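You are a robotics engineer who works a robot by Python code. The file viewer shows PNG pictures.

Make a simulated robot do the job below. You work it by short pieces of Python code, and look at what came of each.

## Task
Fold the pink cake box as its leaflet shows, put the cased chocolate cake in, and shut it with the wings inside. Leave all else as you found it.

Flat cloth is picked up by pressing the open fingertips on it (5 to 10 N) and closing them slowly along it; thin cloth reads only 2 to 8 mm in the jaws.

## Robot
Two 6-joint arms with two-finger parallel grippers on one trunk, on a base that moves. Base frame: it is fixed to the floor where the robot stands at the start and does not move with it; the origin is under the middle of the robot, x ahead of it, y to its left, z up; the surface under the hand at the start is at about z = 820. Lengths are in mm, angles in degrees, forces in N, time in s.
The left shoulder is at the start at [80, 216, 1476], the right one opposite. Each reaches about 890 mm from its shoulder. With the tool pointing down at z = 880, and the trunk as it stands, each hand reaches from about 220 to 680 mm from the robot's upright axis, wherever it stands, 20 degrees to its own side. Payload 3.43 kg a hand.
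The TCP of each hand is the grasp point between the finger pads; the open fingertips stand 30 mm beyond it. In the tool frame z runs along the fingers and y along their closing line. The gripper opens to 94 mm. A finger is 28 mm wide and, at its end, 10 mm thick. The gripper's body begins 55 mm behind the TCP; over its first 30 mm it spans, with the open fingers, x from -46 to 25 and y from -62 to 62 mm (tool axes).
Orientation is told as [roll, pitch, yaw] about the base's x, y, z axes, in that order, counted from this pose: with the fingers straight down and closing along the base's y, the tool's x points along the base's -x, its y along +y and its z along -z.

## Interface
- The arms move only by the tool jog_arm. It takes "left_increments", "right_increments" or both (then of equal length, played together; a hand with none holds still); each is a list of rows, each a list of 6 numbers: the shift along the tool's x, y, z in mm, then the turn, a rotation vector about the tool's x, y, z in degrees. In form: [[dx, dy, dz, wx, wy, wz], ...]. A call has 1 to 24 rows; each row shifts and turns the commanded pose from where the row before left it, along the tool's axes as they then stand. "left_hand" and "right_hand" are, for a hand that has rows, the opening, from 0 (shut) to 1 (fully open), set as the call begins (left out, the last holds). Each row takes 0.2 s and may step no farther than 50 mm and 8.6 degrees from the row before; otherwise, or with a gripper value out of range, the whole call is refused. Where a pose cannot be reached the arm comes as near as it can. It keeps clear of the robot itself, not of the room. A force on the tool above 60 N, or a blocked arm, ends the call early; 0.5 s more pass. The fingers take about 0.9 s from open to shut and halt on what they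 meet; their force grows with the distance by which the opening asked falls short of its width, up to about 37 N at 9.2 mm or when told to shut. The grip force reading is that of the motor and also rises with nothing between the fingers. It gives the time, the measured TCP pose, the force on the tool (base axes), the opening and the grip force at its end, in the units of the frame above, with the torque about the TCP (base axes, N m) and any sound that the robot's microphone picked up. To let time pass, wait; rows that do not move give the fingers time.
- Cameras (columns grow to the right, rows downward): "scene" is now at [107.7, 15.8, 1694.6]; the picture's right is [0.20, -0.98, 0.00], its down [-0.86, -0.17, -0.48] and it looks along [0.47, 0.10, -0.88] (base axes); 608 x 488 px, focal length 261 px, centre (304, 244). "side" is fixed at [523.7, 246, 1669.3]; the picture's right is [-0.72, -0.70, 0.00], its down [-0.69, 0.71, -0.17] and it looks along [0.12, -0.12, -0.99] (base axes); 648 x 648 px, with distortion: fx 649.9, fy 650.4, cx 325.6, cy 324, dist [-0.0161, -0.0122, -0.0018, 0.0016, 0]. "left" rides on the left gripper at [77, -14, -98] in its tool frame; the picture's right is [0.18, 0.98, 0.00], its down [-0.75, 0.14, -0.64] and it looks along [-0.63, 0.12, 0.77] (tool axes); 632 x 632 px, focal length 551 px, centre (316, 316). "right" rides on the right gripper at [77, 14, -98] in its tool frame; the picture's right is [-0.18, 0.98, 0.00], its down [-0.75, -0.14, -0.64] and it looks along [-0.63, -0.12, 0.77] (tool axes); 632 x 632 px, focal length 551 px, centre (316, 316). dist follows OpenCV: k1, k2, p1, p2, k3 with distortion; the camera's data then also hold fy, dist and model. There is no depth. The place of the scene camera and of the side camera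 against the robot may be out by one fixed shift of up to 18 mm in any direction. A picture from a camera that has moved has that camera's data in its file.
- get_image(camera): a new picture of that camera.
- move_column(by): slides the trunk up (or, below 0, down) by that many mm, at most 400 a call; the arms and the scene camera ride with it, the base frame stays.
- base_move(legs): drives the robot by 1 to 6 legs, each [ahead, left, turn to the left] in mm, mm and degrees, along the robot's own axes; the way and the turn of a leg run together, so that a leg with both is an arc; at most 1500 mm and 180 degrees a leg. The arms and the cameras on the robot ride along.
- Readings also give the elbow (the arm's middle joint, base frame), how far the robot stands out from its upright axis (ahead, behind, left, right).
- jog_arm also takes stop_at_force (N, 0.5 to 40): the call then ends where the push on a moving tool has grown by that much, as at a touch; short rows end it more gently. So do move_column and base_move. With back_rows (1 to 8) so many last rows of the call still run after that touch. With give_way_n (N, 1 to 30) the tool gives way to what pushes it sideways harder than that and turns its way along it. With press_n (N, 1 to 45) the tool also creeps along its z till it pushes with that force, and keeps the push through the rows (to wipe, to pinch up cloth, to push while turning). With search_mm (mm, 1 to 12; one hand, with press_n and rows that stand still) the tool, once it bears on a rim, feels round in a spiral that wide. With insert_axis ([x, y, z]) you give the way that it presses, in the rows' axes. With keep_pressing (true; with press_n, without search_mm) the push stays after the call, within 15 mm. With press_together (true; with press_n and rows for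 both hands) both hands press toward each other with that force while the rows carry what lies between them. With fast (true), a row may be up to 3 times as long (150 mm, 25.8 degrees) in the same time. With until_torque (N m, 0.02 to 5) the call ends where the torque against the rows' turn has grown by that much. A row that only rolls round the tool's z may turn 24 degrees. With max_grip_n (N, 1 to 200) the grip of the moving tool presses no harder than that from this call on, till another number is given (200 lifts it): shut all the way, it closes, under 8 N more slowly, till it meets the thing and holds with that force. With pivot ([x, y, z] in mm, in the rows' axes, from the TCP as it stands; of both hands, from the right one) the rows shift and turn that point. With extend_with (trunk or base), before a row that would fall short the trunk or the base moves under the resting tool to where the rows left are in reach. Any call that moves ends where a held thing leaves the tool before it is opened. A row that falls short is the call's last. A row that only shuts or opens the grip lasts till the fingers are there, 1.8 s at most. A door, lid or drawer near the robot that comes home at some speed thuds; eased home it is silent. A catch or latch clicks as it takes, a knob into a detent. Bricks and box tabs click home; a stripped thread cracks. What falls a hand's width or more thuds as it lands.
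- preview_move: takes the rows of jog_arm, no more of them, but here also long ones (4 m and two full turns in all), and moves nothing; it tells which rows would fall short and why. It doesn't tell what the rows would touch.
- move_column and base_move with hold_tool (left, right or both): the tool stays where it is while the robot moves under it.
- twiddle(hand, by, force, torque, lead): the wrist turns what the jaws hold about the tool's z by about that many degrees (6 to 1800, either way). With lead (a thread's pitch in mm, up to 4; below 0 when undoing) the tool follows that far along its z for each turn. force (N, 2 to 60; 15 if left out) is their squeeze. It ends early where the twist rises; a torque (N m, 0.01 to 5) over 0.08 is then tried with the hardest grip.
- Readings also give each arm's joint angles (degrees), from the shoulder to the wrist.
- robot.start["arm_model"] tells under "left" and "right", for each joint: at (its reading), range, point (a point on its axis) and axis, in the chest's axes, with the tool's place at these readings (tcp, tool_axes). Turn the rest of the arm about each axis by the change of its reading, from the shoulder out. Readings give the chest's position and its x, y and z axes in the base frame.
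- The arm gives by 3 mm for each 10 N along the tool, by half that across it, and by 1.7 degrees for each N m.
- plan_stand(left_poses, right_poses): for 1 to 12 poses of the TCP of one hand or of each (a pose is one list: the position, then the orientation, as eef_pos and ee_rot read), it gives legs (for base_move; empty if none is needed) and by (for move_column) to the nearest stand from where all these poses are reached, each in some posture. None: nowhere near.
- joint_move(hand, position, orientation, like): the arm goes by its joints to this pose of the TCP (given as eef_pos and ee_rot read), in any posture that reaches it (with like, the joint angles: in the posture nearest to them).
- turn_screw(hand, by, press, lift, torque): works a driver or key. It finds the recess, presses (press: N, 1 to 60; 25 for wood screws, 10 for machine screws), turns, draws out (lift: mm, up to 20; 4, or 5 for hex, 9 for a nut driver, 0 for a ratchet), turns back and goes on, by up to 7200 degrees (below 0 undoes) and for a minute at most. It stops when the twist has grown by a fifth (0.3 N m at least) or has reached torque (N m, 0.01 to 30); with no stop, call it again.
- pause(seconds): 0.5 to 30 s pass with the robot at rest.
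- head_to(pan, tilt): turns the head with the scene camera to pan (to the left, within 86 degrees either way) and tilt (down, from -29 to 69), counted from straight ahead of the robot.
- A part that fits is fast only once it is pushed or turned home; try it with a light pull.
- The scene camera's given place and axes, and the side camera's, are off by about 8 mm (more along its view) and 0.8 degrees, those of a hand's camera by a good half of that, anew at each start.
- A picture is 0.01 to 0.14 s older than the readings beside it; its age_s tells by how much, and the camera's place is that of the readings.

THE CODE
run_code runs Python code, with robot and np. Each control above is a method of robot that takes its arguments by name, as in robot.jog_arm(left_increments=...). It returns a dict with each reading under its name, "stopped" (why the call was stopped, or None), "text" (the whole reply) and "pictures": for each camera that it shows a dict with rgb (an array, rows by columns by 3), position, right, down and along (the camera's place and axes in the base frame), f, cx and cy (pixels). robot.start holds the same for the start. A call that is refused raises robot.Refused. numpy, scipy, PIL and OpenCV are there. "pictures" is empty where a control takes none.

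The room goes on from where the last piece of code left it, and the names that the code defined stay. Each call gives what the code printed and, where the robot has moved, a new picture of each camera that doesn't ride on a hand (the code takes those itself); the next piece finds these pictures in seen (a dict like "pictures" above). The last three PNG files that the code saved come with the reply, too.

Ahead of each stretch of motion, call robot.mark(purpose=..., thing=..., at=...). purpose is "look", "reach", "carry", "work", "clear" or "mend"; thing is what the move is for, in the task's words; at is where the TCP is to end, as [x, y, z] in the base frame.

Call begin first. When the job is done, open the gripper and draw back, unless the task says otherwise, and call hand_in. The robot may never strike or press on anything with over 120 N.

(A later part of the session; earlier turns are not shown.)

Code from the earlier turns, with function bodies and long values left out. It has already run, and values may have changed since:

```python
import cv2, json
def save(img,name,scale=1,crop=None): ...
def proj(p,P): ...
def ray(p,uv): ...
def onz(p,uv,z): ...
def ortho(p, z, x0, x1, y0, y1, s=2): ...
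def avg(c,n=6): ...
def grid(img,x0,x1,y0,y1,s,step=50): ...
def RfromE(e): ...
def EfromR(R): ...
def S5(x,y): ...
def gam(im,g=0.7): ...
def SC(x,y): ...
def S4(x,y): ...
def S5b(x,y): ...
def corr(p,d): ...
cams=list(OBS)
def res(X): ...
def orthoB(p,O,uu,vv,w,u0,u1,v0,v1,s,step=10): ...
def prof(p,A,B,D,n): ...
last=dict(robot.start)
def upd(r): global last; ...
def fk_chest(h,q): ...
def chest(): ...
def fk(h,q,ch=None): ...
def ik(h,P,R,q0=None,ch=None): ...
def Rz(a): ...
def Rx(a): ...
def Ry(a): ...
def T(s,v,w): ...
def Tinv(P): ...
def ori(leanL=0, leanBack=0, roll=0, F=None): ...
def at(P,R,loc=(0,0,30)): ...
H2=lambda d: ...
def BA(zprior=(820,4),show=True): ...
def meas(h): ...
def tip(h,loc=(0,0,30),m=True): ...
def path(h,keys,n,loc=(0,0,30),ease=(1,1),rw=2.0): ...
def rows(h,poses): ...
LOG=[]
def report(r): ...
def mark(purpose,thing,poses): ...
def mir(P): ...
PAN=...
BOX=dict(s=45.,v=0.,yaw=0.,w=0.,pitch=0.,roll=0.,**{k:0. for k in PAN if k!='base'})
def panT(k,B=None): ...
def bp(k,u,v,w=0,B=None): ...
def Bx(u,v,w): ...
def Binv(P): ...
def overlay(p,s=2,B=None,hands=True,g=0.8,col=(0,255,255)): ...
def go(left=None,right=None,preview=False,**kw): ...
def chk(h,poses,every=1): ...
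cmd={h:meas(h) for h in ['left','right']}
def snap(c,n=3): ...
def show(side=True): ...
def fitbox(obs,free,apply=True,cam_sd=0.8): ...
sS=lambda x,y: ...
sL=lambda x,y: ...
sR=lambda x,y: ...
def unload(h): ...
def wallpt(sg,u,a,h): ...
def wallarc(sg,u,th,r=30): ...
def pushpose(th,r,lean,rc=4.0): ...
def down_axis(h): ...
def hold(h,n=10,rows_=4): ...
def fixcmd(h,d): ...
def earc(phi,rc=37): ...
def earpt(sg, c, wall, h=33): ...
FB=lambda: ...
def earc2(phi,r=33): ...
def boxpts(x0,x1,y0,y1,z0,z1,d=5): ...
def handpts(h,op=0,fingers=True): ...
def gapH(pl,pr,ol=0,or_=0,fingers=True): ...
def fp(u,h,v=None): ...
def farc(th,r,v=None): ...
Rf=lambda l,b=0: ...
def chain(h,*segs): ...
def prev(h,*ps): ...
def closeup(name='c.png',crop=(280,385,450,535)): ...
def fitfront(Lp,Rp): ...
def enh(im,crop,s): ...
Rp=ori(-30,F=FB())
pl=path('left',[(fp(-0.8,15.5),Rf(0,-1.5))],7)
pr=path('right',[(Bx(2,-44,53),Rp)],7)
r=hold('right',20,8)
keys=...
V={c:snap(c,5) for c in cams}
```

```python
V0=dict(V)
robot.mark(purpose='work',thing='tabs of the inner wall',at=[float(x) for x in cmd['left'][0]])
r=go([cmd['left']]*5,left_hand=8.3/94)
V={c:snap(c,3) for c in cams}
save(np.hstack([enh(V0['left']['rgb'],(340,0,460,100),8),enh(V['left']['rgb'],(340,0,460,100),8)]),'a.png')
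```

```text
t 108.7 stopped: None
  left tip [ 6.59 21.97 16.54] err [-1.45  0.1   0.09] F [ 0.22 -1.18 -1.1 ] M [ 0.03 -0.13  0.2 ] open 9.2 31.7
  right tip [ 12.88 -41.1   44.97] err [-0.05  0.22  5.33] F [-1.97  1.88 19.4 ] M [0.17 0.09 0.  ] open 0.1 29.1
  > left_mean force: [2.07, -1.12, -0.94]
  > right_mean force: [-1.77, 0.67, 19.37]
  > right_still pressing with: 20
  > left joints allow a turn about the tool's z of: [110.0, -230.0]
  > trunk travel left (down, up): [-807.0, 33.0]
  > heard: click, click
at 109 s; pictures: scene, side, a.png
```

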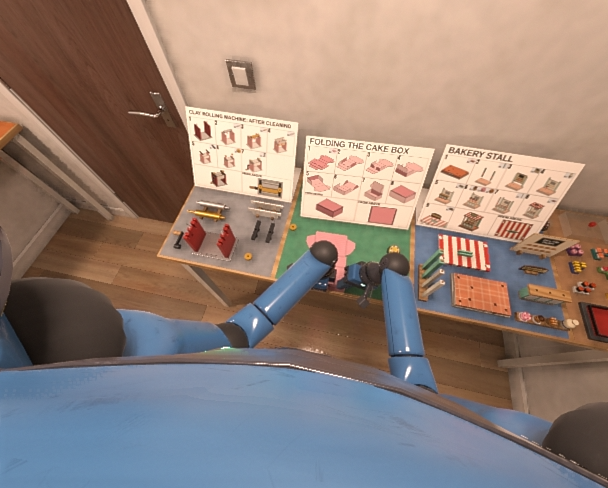

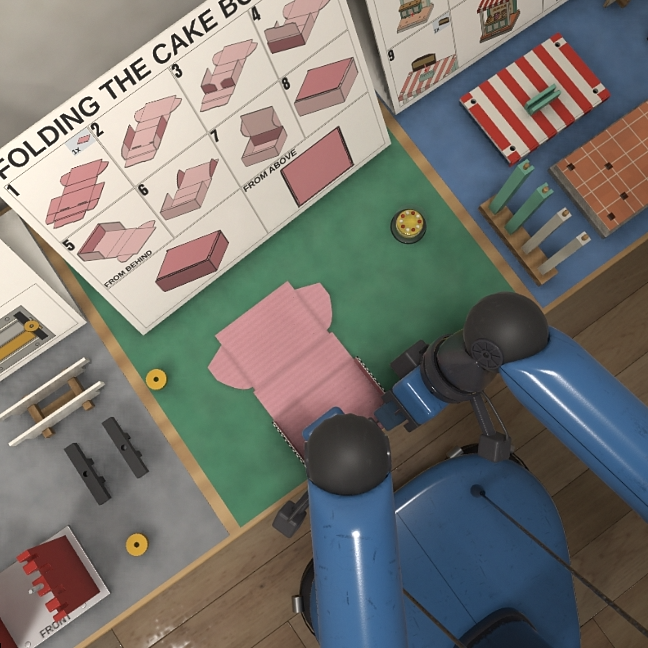

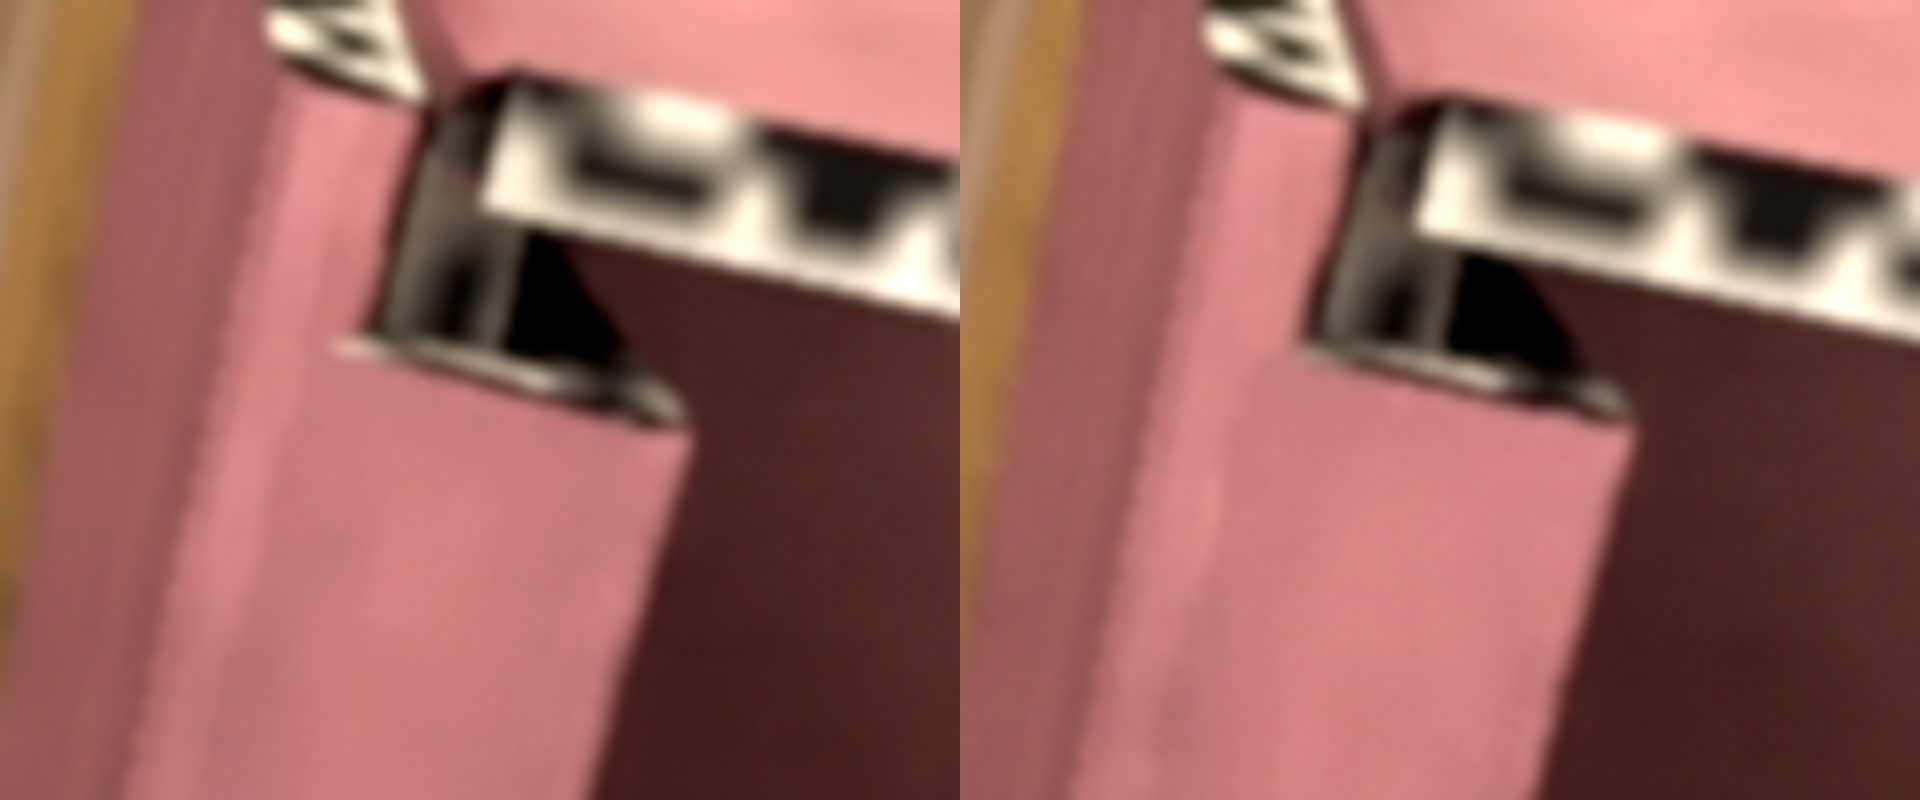

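```python
BOX.update(s=8.5,v=2.0,yaw=1.8,front=90,strip=90,inner=90,sideL=88,sideR=88)
fixcmd('left',(-1.0,0.1,0.3))
Rb,tb=panT('base'); Pg,Rg=cmd['left']; grel=(Rb.T@(Pg-tb),Rb.T@Rg); print(grel[0])
def gpose(B):
    R,t=panT('base',B); return t+R@grel[0],R@grel[1]
n=24; v=np.minimum(1,np.minimum(.3+(np.arange(n)+.5)/n/.12,.3+(1-(np.arange(n)+.5)/n)/.12)); tt=np.cumsum(v)/v.sum()
c0=Tinv(Bx(110,0,0)); pl=[]
for t in tt:
    yaw=BOX['yaw']+(180-BOX['yaw'])*t; c=np.array([c0[0]+(56-c0[0])*t,c0[1]+(10-c0[1])*t+40*np.sin(np.pi*t)])
    B=dict(BOX); B.update(yaw=yaw,s=c[0]-110*np.cos(np.radians(yaw)),v=c[1]-110*np.sin(np.radians(yaw)),w=6*min(1,t/.06,(1-t)/.08)+0.2); pl.append(gpose(B))
Bend=B
pr=path('right',[(Bx(2,-50,58),None),(T(-15,-115,52),ori(-36)),(T(-21,-135,25),ori(-40))],8)
prev('right',pr); prev('left',pl); print([gapH(p,pr[-1],9) for p in pl[::3]]); chk('left',pl,6)
```

```text
[-0.04 20.   45.79]
max step 23.2 2.0 every row is in reach
max step 12.7 7.9 left hand would fall short: row 5, 6, 7, 8, 9, 10, 11, 12, 13 (row 5: the arm would meet the other arm; short by 15.0 mm and 10.0 degrees; another posture of the arm reaches the last pose; with extend_with the robot looks for a place from which the rows are in reach)
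[122.6, 96.1, 72.0, 67.3, 54.4, 49.9, 81.2, 128.8]
left 0 [ 5. 17. 19.] [-32.   4.   0.  85.   1. -90. -53.] 0.0
left 6 [ 16. -37.  23.] [-37.  10.   0.  79.   2. -88.  -2.] 0.0
left 12 [ 82. -65.  23.] [-35.  22.   0.  62.   1. -82.  44.] 0.0
left 18 [149. -47.  23.] [-30.  32.   0.  45.   0. -75.  86.] 0.0
left 23 [167. -10.  17.] [-26.  32.   0.  43.  -1. -74. 116.] 0.0
at 109 s; pictures: scene, side
```

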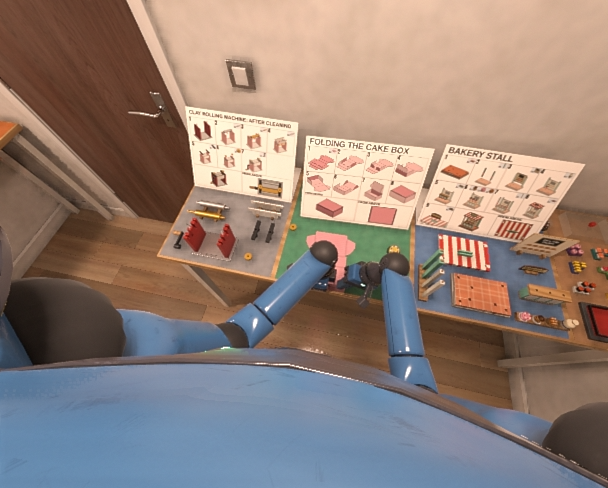

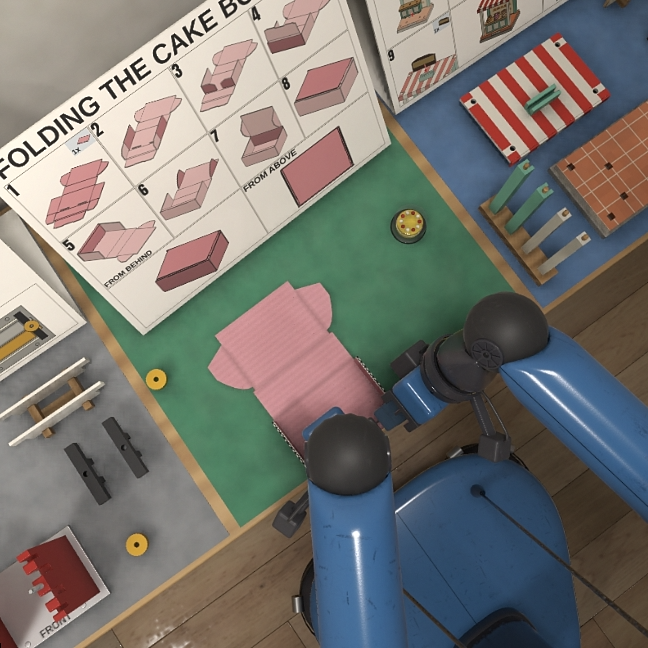

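```python
mark('clear','inner wall of the box',pr)
r=go([cmd['left']]*len(pr),pr,left_hand=4.4/94)
mark('carry','pink cake box',pl)
r=go(pl)
BOX.update(Bend); BOX['w']=0
V={c:snap(c,2) for c in cams}; show()
```

```text
t 110.7 stopped: None
  left tip [ 6.88 20.9  16.66] err [-0.16 -1.07 -0.09] F [-0.67  0.89  0.9 ] M [-0.04 -0.07  0.03] open 8.8 18.5
  right tip [ -21.32 -134.25   23.34] err [-0.32  0.75 -1.66] F [-0.05 -0.82 -0.1 ] M [-0.02 -0.01  0.03] open 0.1 28.9
  > left joints allow a turn about the tool's z of: [110.0, -230.0]
  > right joints allow a turn about the tool's z of: [180.0, -150.0]
  > trunk travel left (down, up): [-807.0, 33.0]
t 115.9 stopped: None
  left tip [165.82 -11.57  18.02] err [-1.01 -1.56  1.07] F [-0.49 -0.09  1.3 ] M [-0.1   0.14 -0.05] open 8.6 18.8
  right tip [ -21.69 -134.32   22.76] err [-0.69  0.68 -2.24] F [-0.52  0.62  0.2 ] M [-0.01 -0.01  0.  ] open 0.1 29.0
  > left joints allow a turn about the tool's z of: [280.0, -50.0]
  > trunk travel left (down, up): [-807.0, 33.0]
at 116 s; pictures: scene, side, a.png, b.png
```

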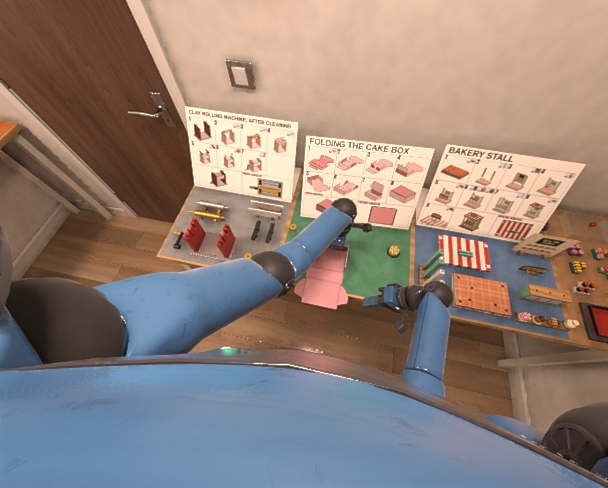

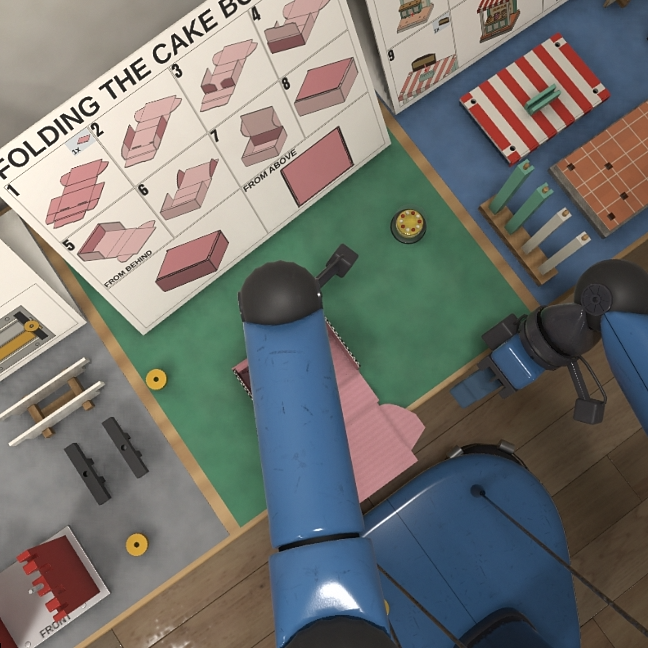

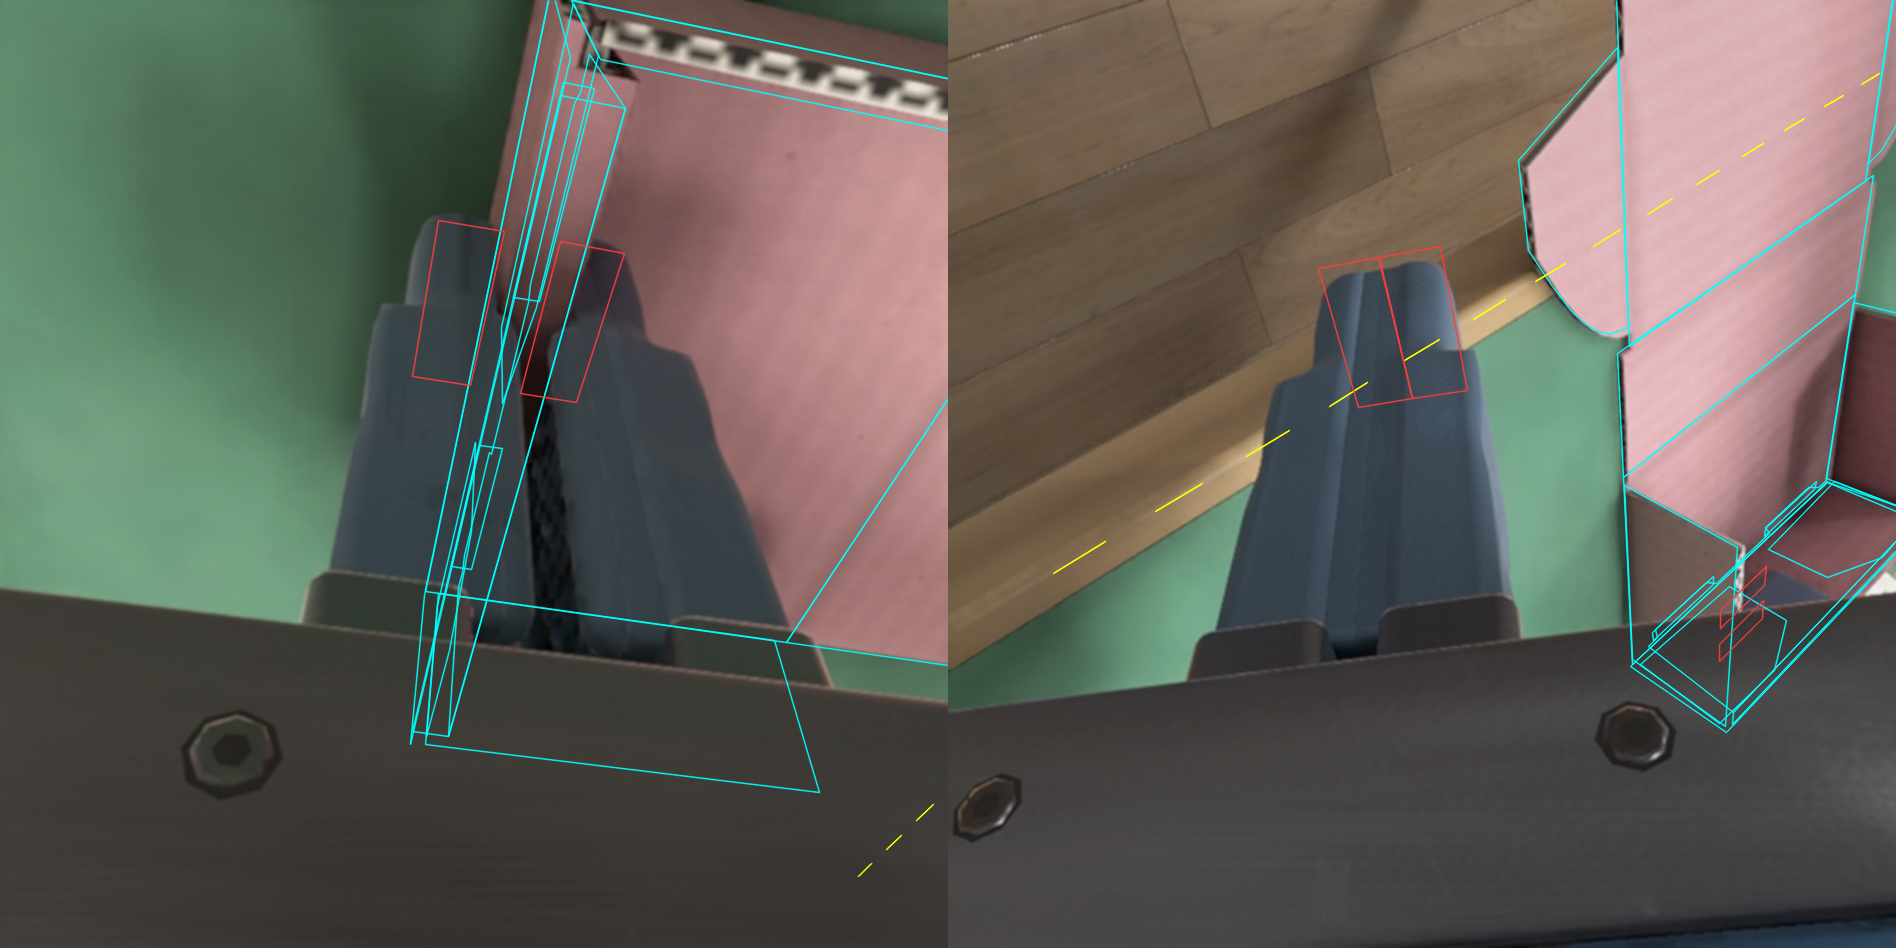

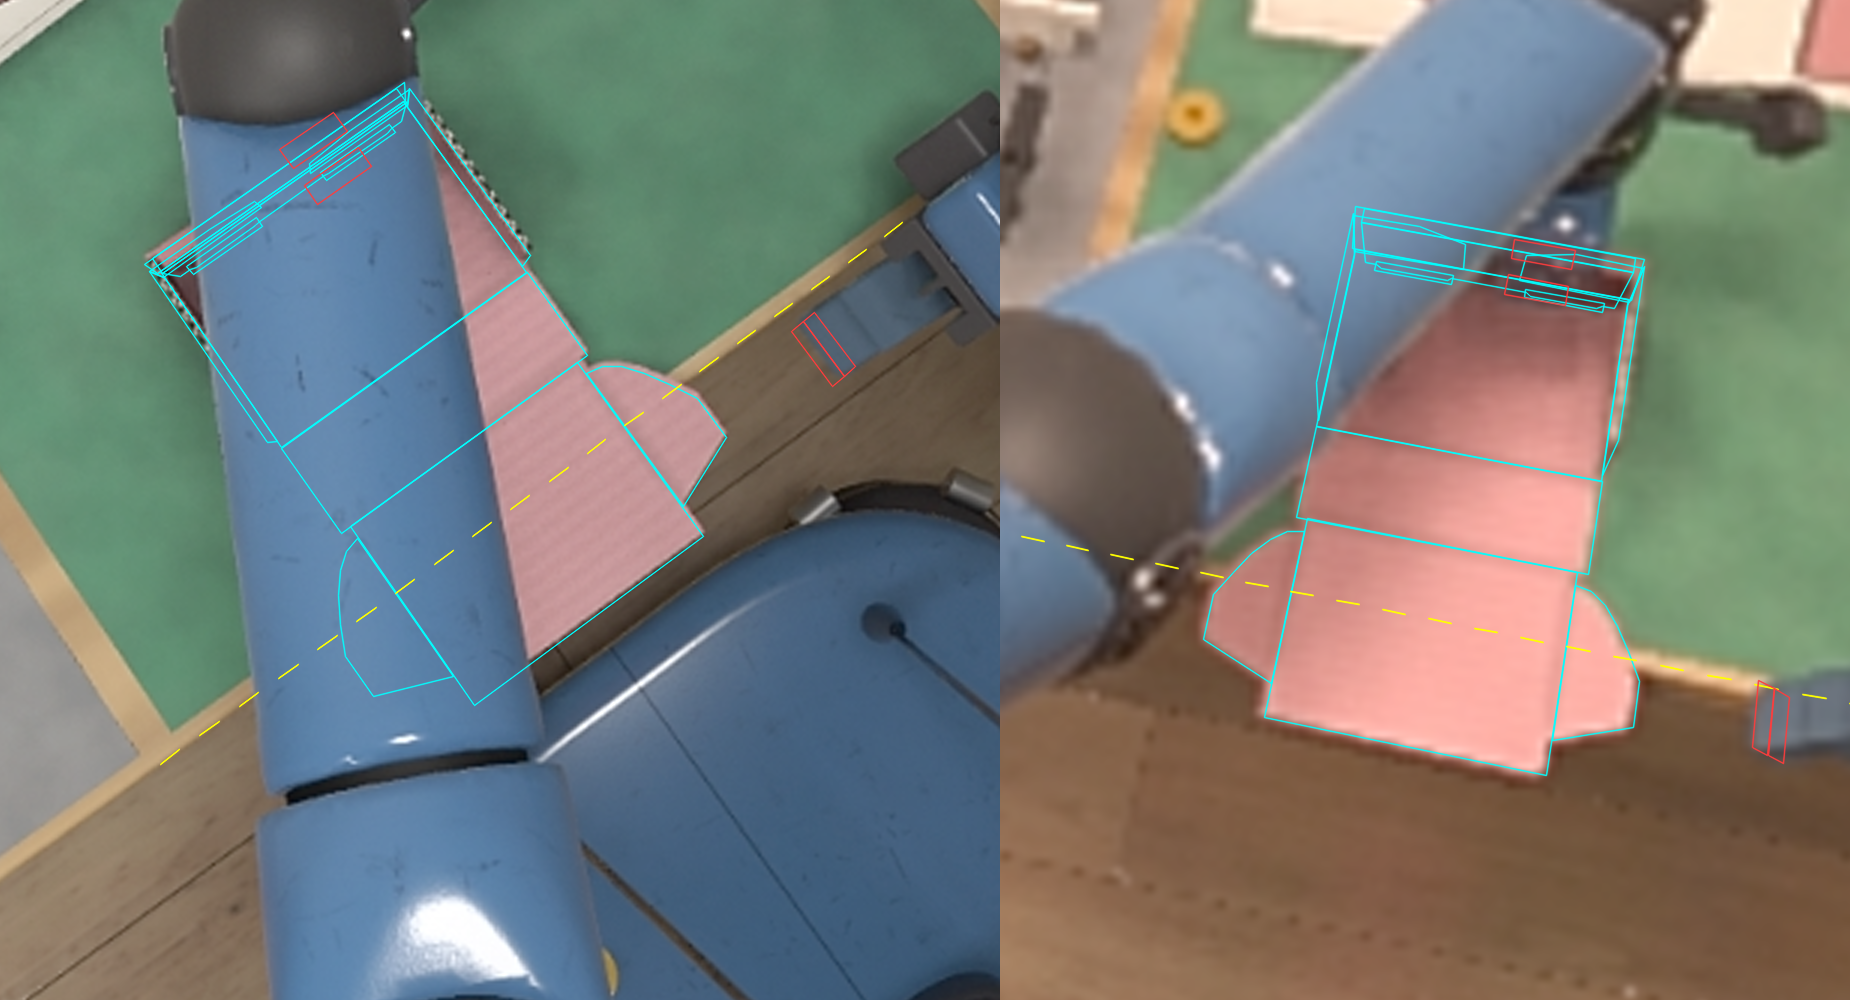

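```python
import inspect
print(BOX); print(PAN)
V={c:snap(c,2) for c in ['left','right','side','scene']}
show()
```

```text
{'s': np.float64(166.0), 'v': np.float64(9.999999999999991), 'yaw': np.float64(180.0), 'w': 0, 'pitch': 0.0, 'roll': 0.0, 'sideL': 88, 'sideR': 88, 'earL': 90, 'earR': 90, 'front': 90, 'strip': 90, 'inner': 90, 'back': 0.0, 'lid': 0.0, 'wingL': 0.0, 'wingR': 0.0}
{'base': (None, None, None, [(-3.25, 64.3), (88.75, 64.3), (88.75, -64.3), (-3.25, -64.3)]), 'sideL': ('base', (0, 64.3), (1, 0, 0), [(0, 64.3), (85.5, 64.3), (85.5, 104.5), (0, 104.5)]), 'sideR': ('base', (0, -64.3), (-1, 0, 0), [(0, -64.3), (85.5, -64.3), (85.5, -104.5), (0, -104.5)]), 'earL': ('sideL', (0, 0), (0, 1, 0), [(0, 68), (0, 102.5), (-30, 102.5), (-51.4, 92.5), (-51.4, 68)]), 'earR': ('sideR', (0, 0), (0, 1, 0), [(0, -68), (0, -102.5), (-30, -102.5), (-51.4, -92.5), (-51.4, -68)]), 'front': ('base', (-3.25, 0), (0, 1, 0), [(-3.25, 65.5), (-44, 65.5), (-44, -65.5), (-3.25, -65.5)]), 'strip': ('front', (-43.5, 0), (0, 1, 0), [(-43.5, 61.5), (-50.75, 61.5), (-50.75, -61.5), (-43.5, -61.5)]), 'inner': ('strip', (-50.75, 0), (0, 1, 0), [(-50.75, 61.5), (-88.3, 58.3), (-88.3, 53), (-91.3, 50.5), (-91.3, 19.5), (-88.3, 17.5), (-88.3, -17.5), (-91.3, -19.5), (-91.3, -50.5), (-88.3, -53), (-88.3, -58.3), (-50.75, -61.5)]), 'back': ('base', (88.75, 0), (0, -1, 0), [(88.75, 64.5), (132.7, 64.5), (132.7, -64.5), (88.75, -64.5)]), 'lid': ('back', (132.5, 0), (0, -1, 0), [(132.5, 59.6), (222.5, 59.6), (222.5, -59.6), (132.5, -59.6)]), 'wingL': ('lid', (0, 59.8), (1, 0, 0), [(138.4, 59.8), (140, 67), (145, 73.5), (153, 80), (163, 86), (174.8, 92), (195, 92), (207.6, 59.8)]), 'wingR': ('lid', (0, -59.8), (-1, 0, 0), [(138.4, -59.8), (140, -67), (145, -73.5), (153, -80), (163, -86), (174.8, -92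), (195, -92), (207.6, -59.8)])}
at 116 s; pictures: a.png, b.png
```

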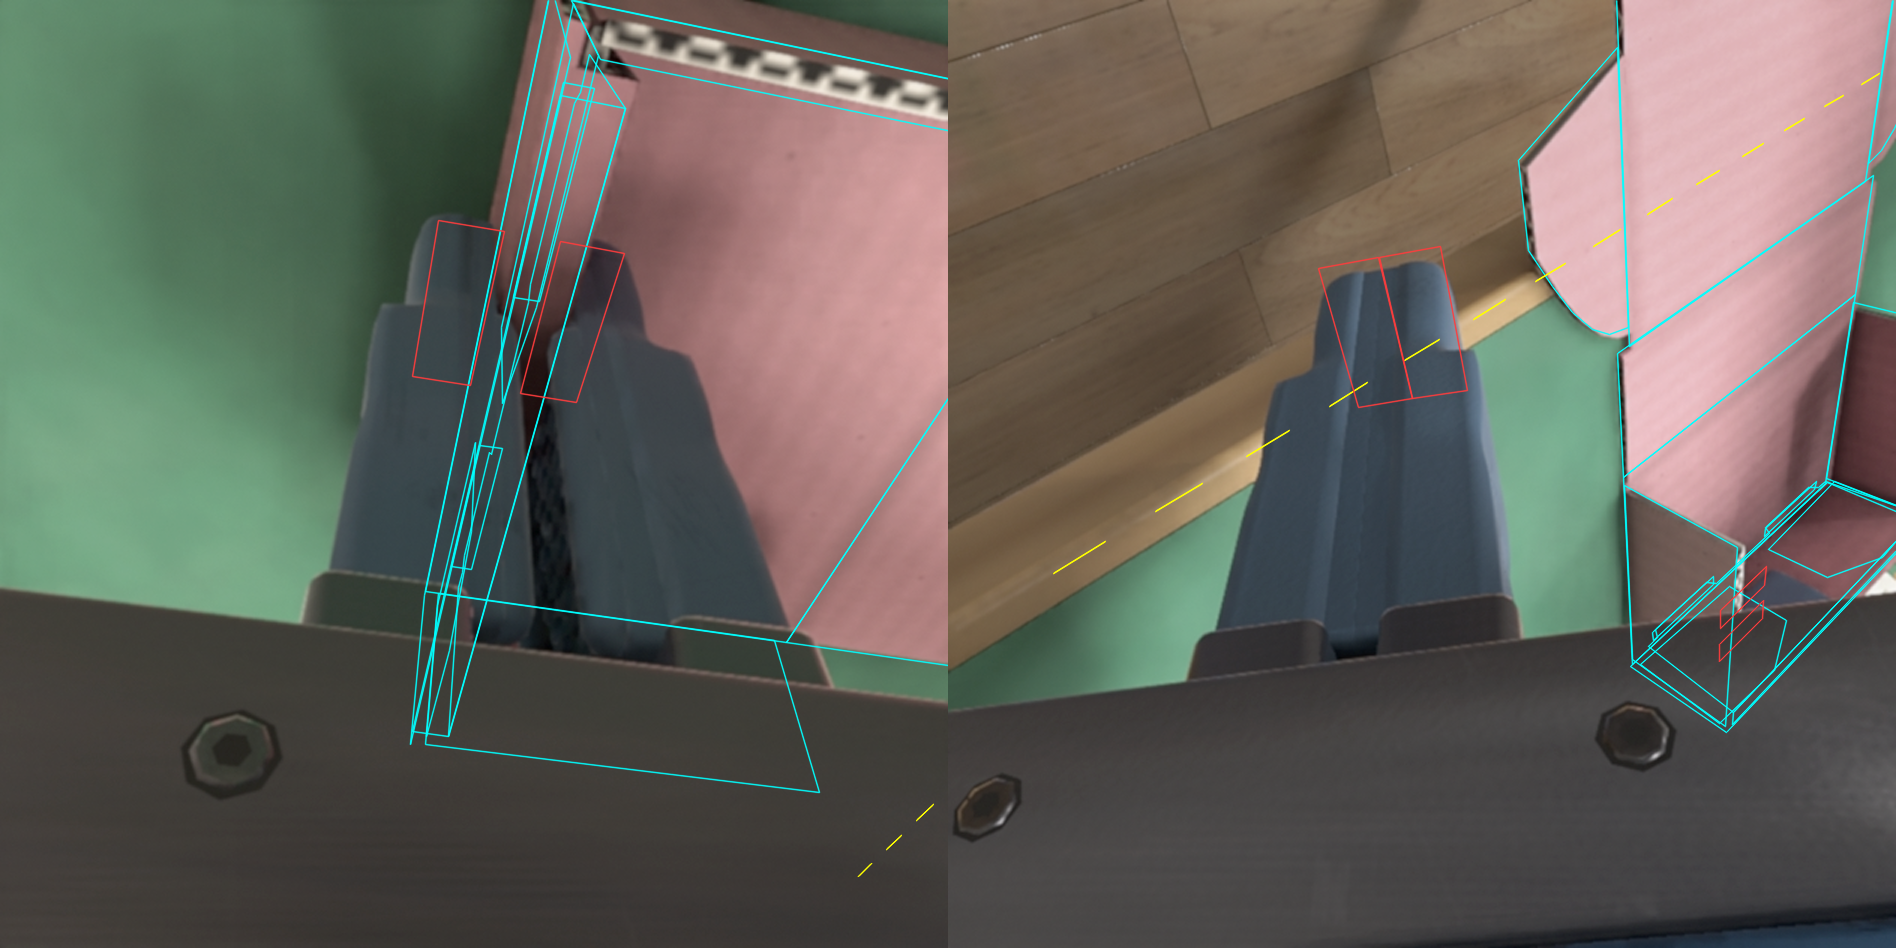

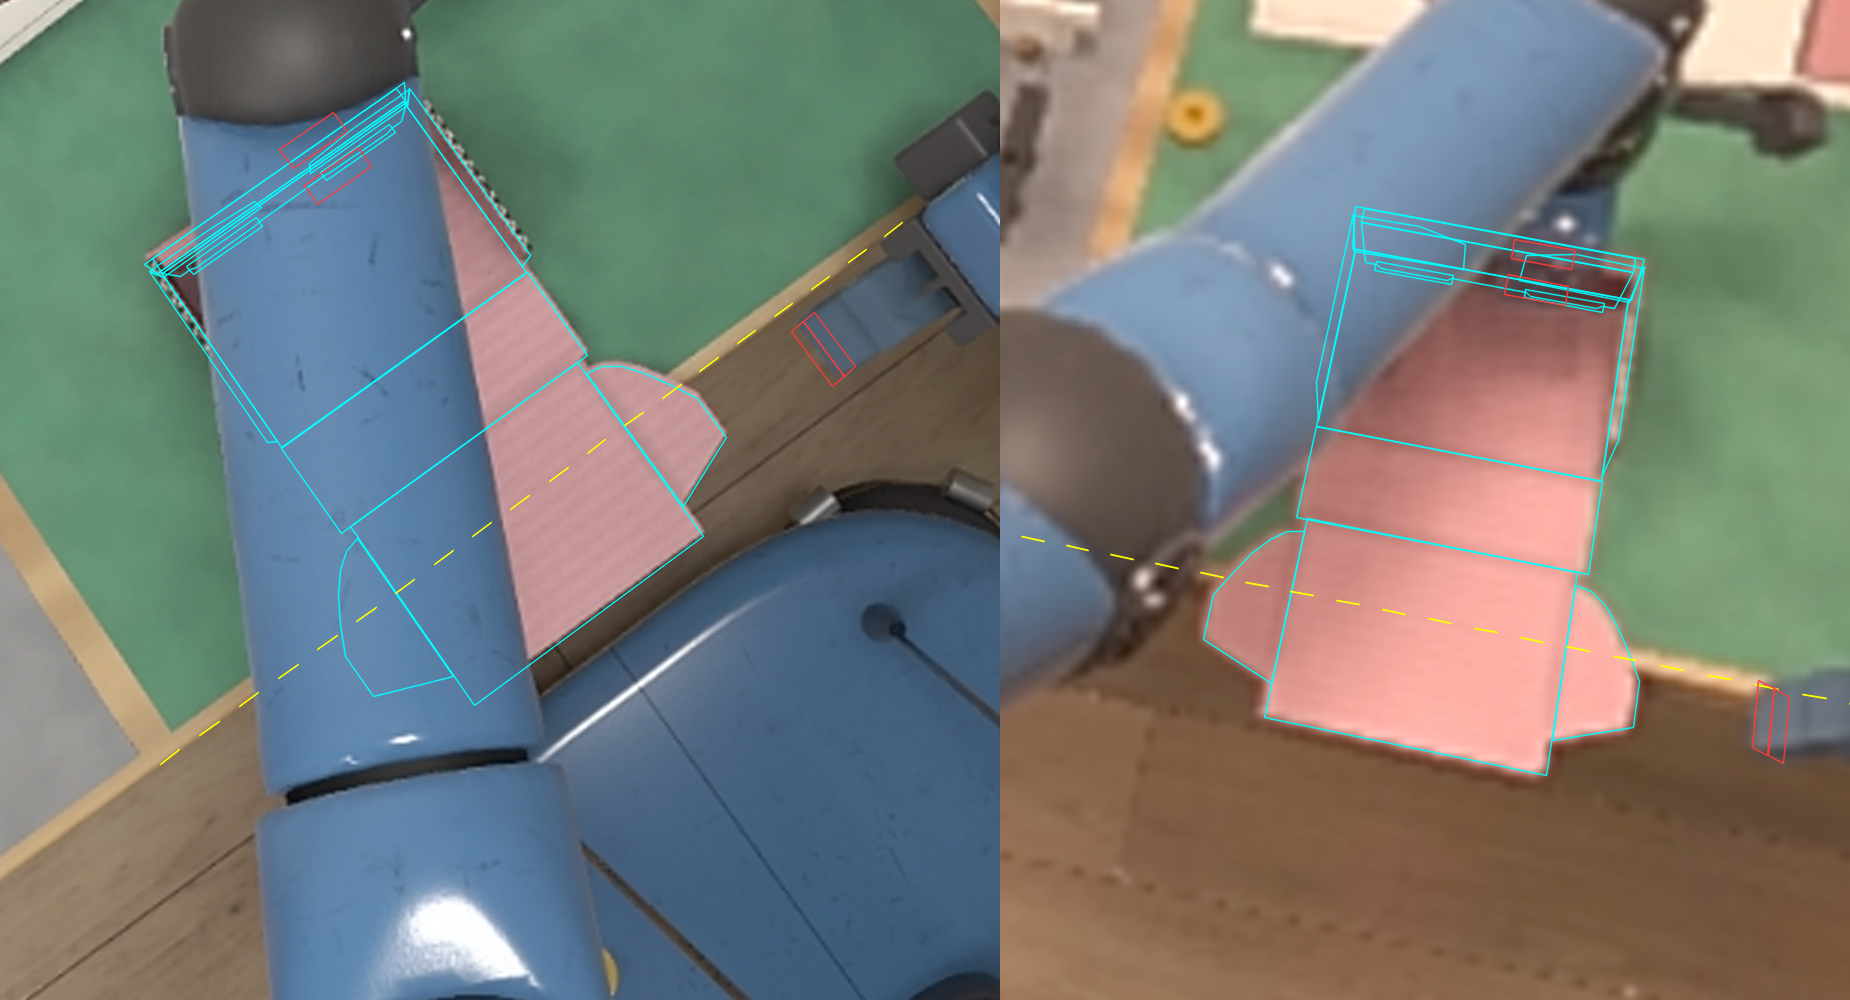

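```python
save(cv2.resize(gam(V['scene']['rgb']),None,fx=3,fy=3,interpolation=cv2.INTER_CUBIC),'a.png')
save(cv2.resize(gam(V['side']['rgb']),None,fx=2.5,fy=2.5,interpolation=cv2.INTER_CUBIC),'b.png')
print(last['text'])
import os; print([f for f in os.listdir('.') if f.endswith('png')], os.getcwd())
```

```text
clock: 115.9
left_eef_pos: [640.5, 183.8, 868.9]
left_ee_rot: [-1.5, 0.2, 79.3]
left_force: [-0.5, 0.0, 1.3]
left_torque: [-0.07, 0.16, -0.05]
left_opening: 8.6
left_grip_force: 18.8
left_joint angles: [-25.7, 31.6, 0.0, 44.5, -0.4, -74.7, 115.4]
left_elbow: [398.5, 365.4, 1185.4]
right_eef_pos: [432.3, 78.0, 866.9]
right_ee_rot: [39.9, 0.5, -10.1]
right_force: [-0.4, 0.7, 0.2]
right_torque: [-0.01, -0.01, 0.0]
right_opening: 0.1
right_grip_force: 29.0
right_joint angles: [13.6, -7.4, 0.0, 88.2, 38.4, -92.0, -16.2]
right_elbow: [128.8, 73.1, 1113.0]
left joints allow a turn about the tool's z of: [280.0, -50.0]
trunk travel left (down, up): [-807.0, 33.0]
robot x, y, heading: [99.3, 292.6, -10.5]
stands out: [602.0, 377.0, 379.0, 362.0]
chest position: [97.1, 294.6, 1474.8]
chest axes: [[0.9836, -0.1803, 0.0], [0.1803, 0.9836, 0.0], [0.0, 0.0, 1.0]]
head pan, tilt: [11.5, 61.3]
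['r.png', 'a.png', 'c.png', 'l.png', 'b.png'] /workdir/runs/start0
at 116 s; pictures: a.png, b.png
```

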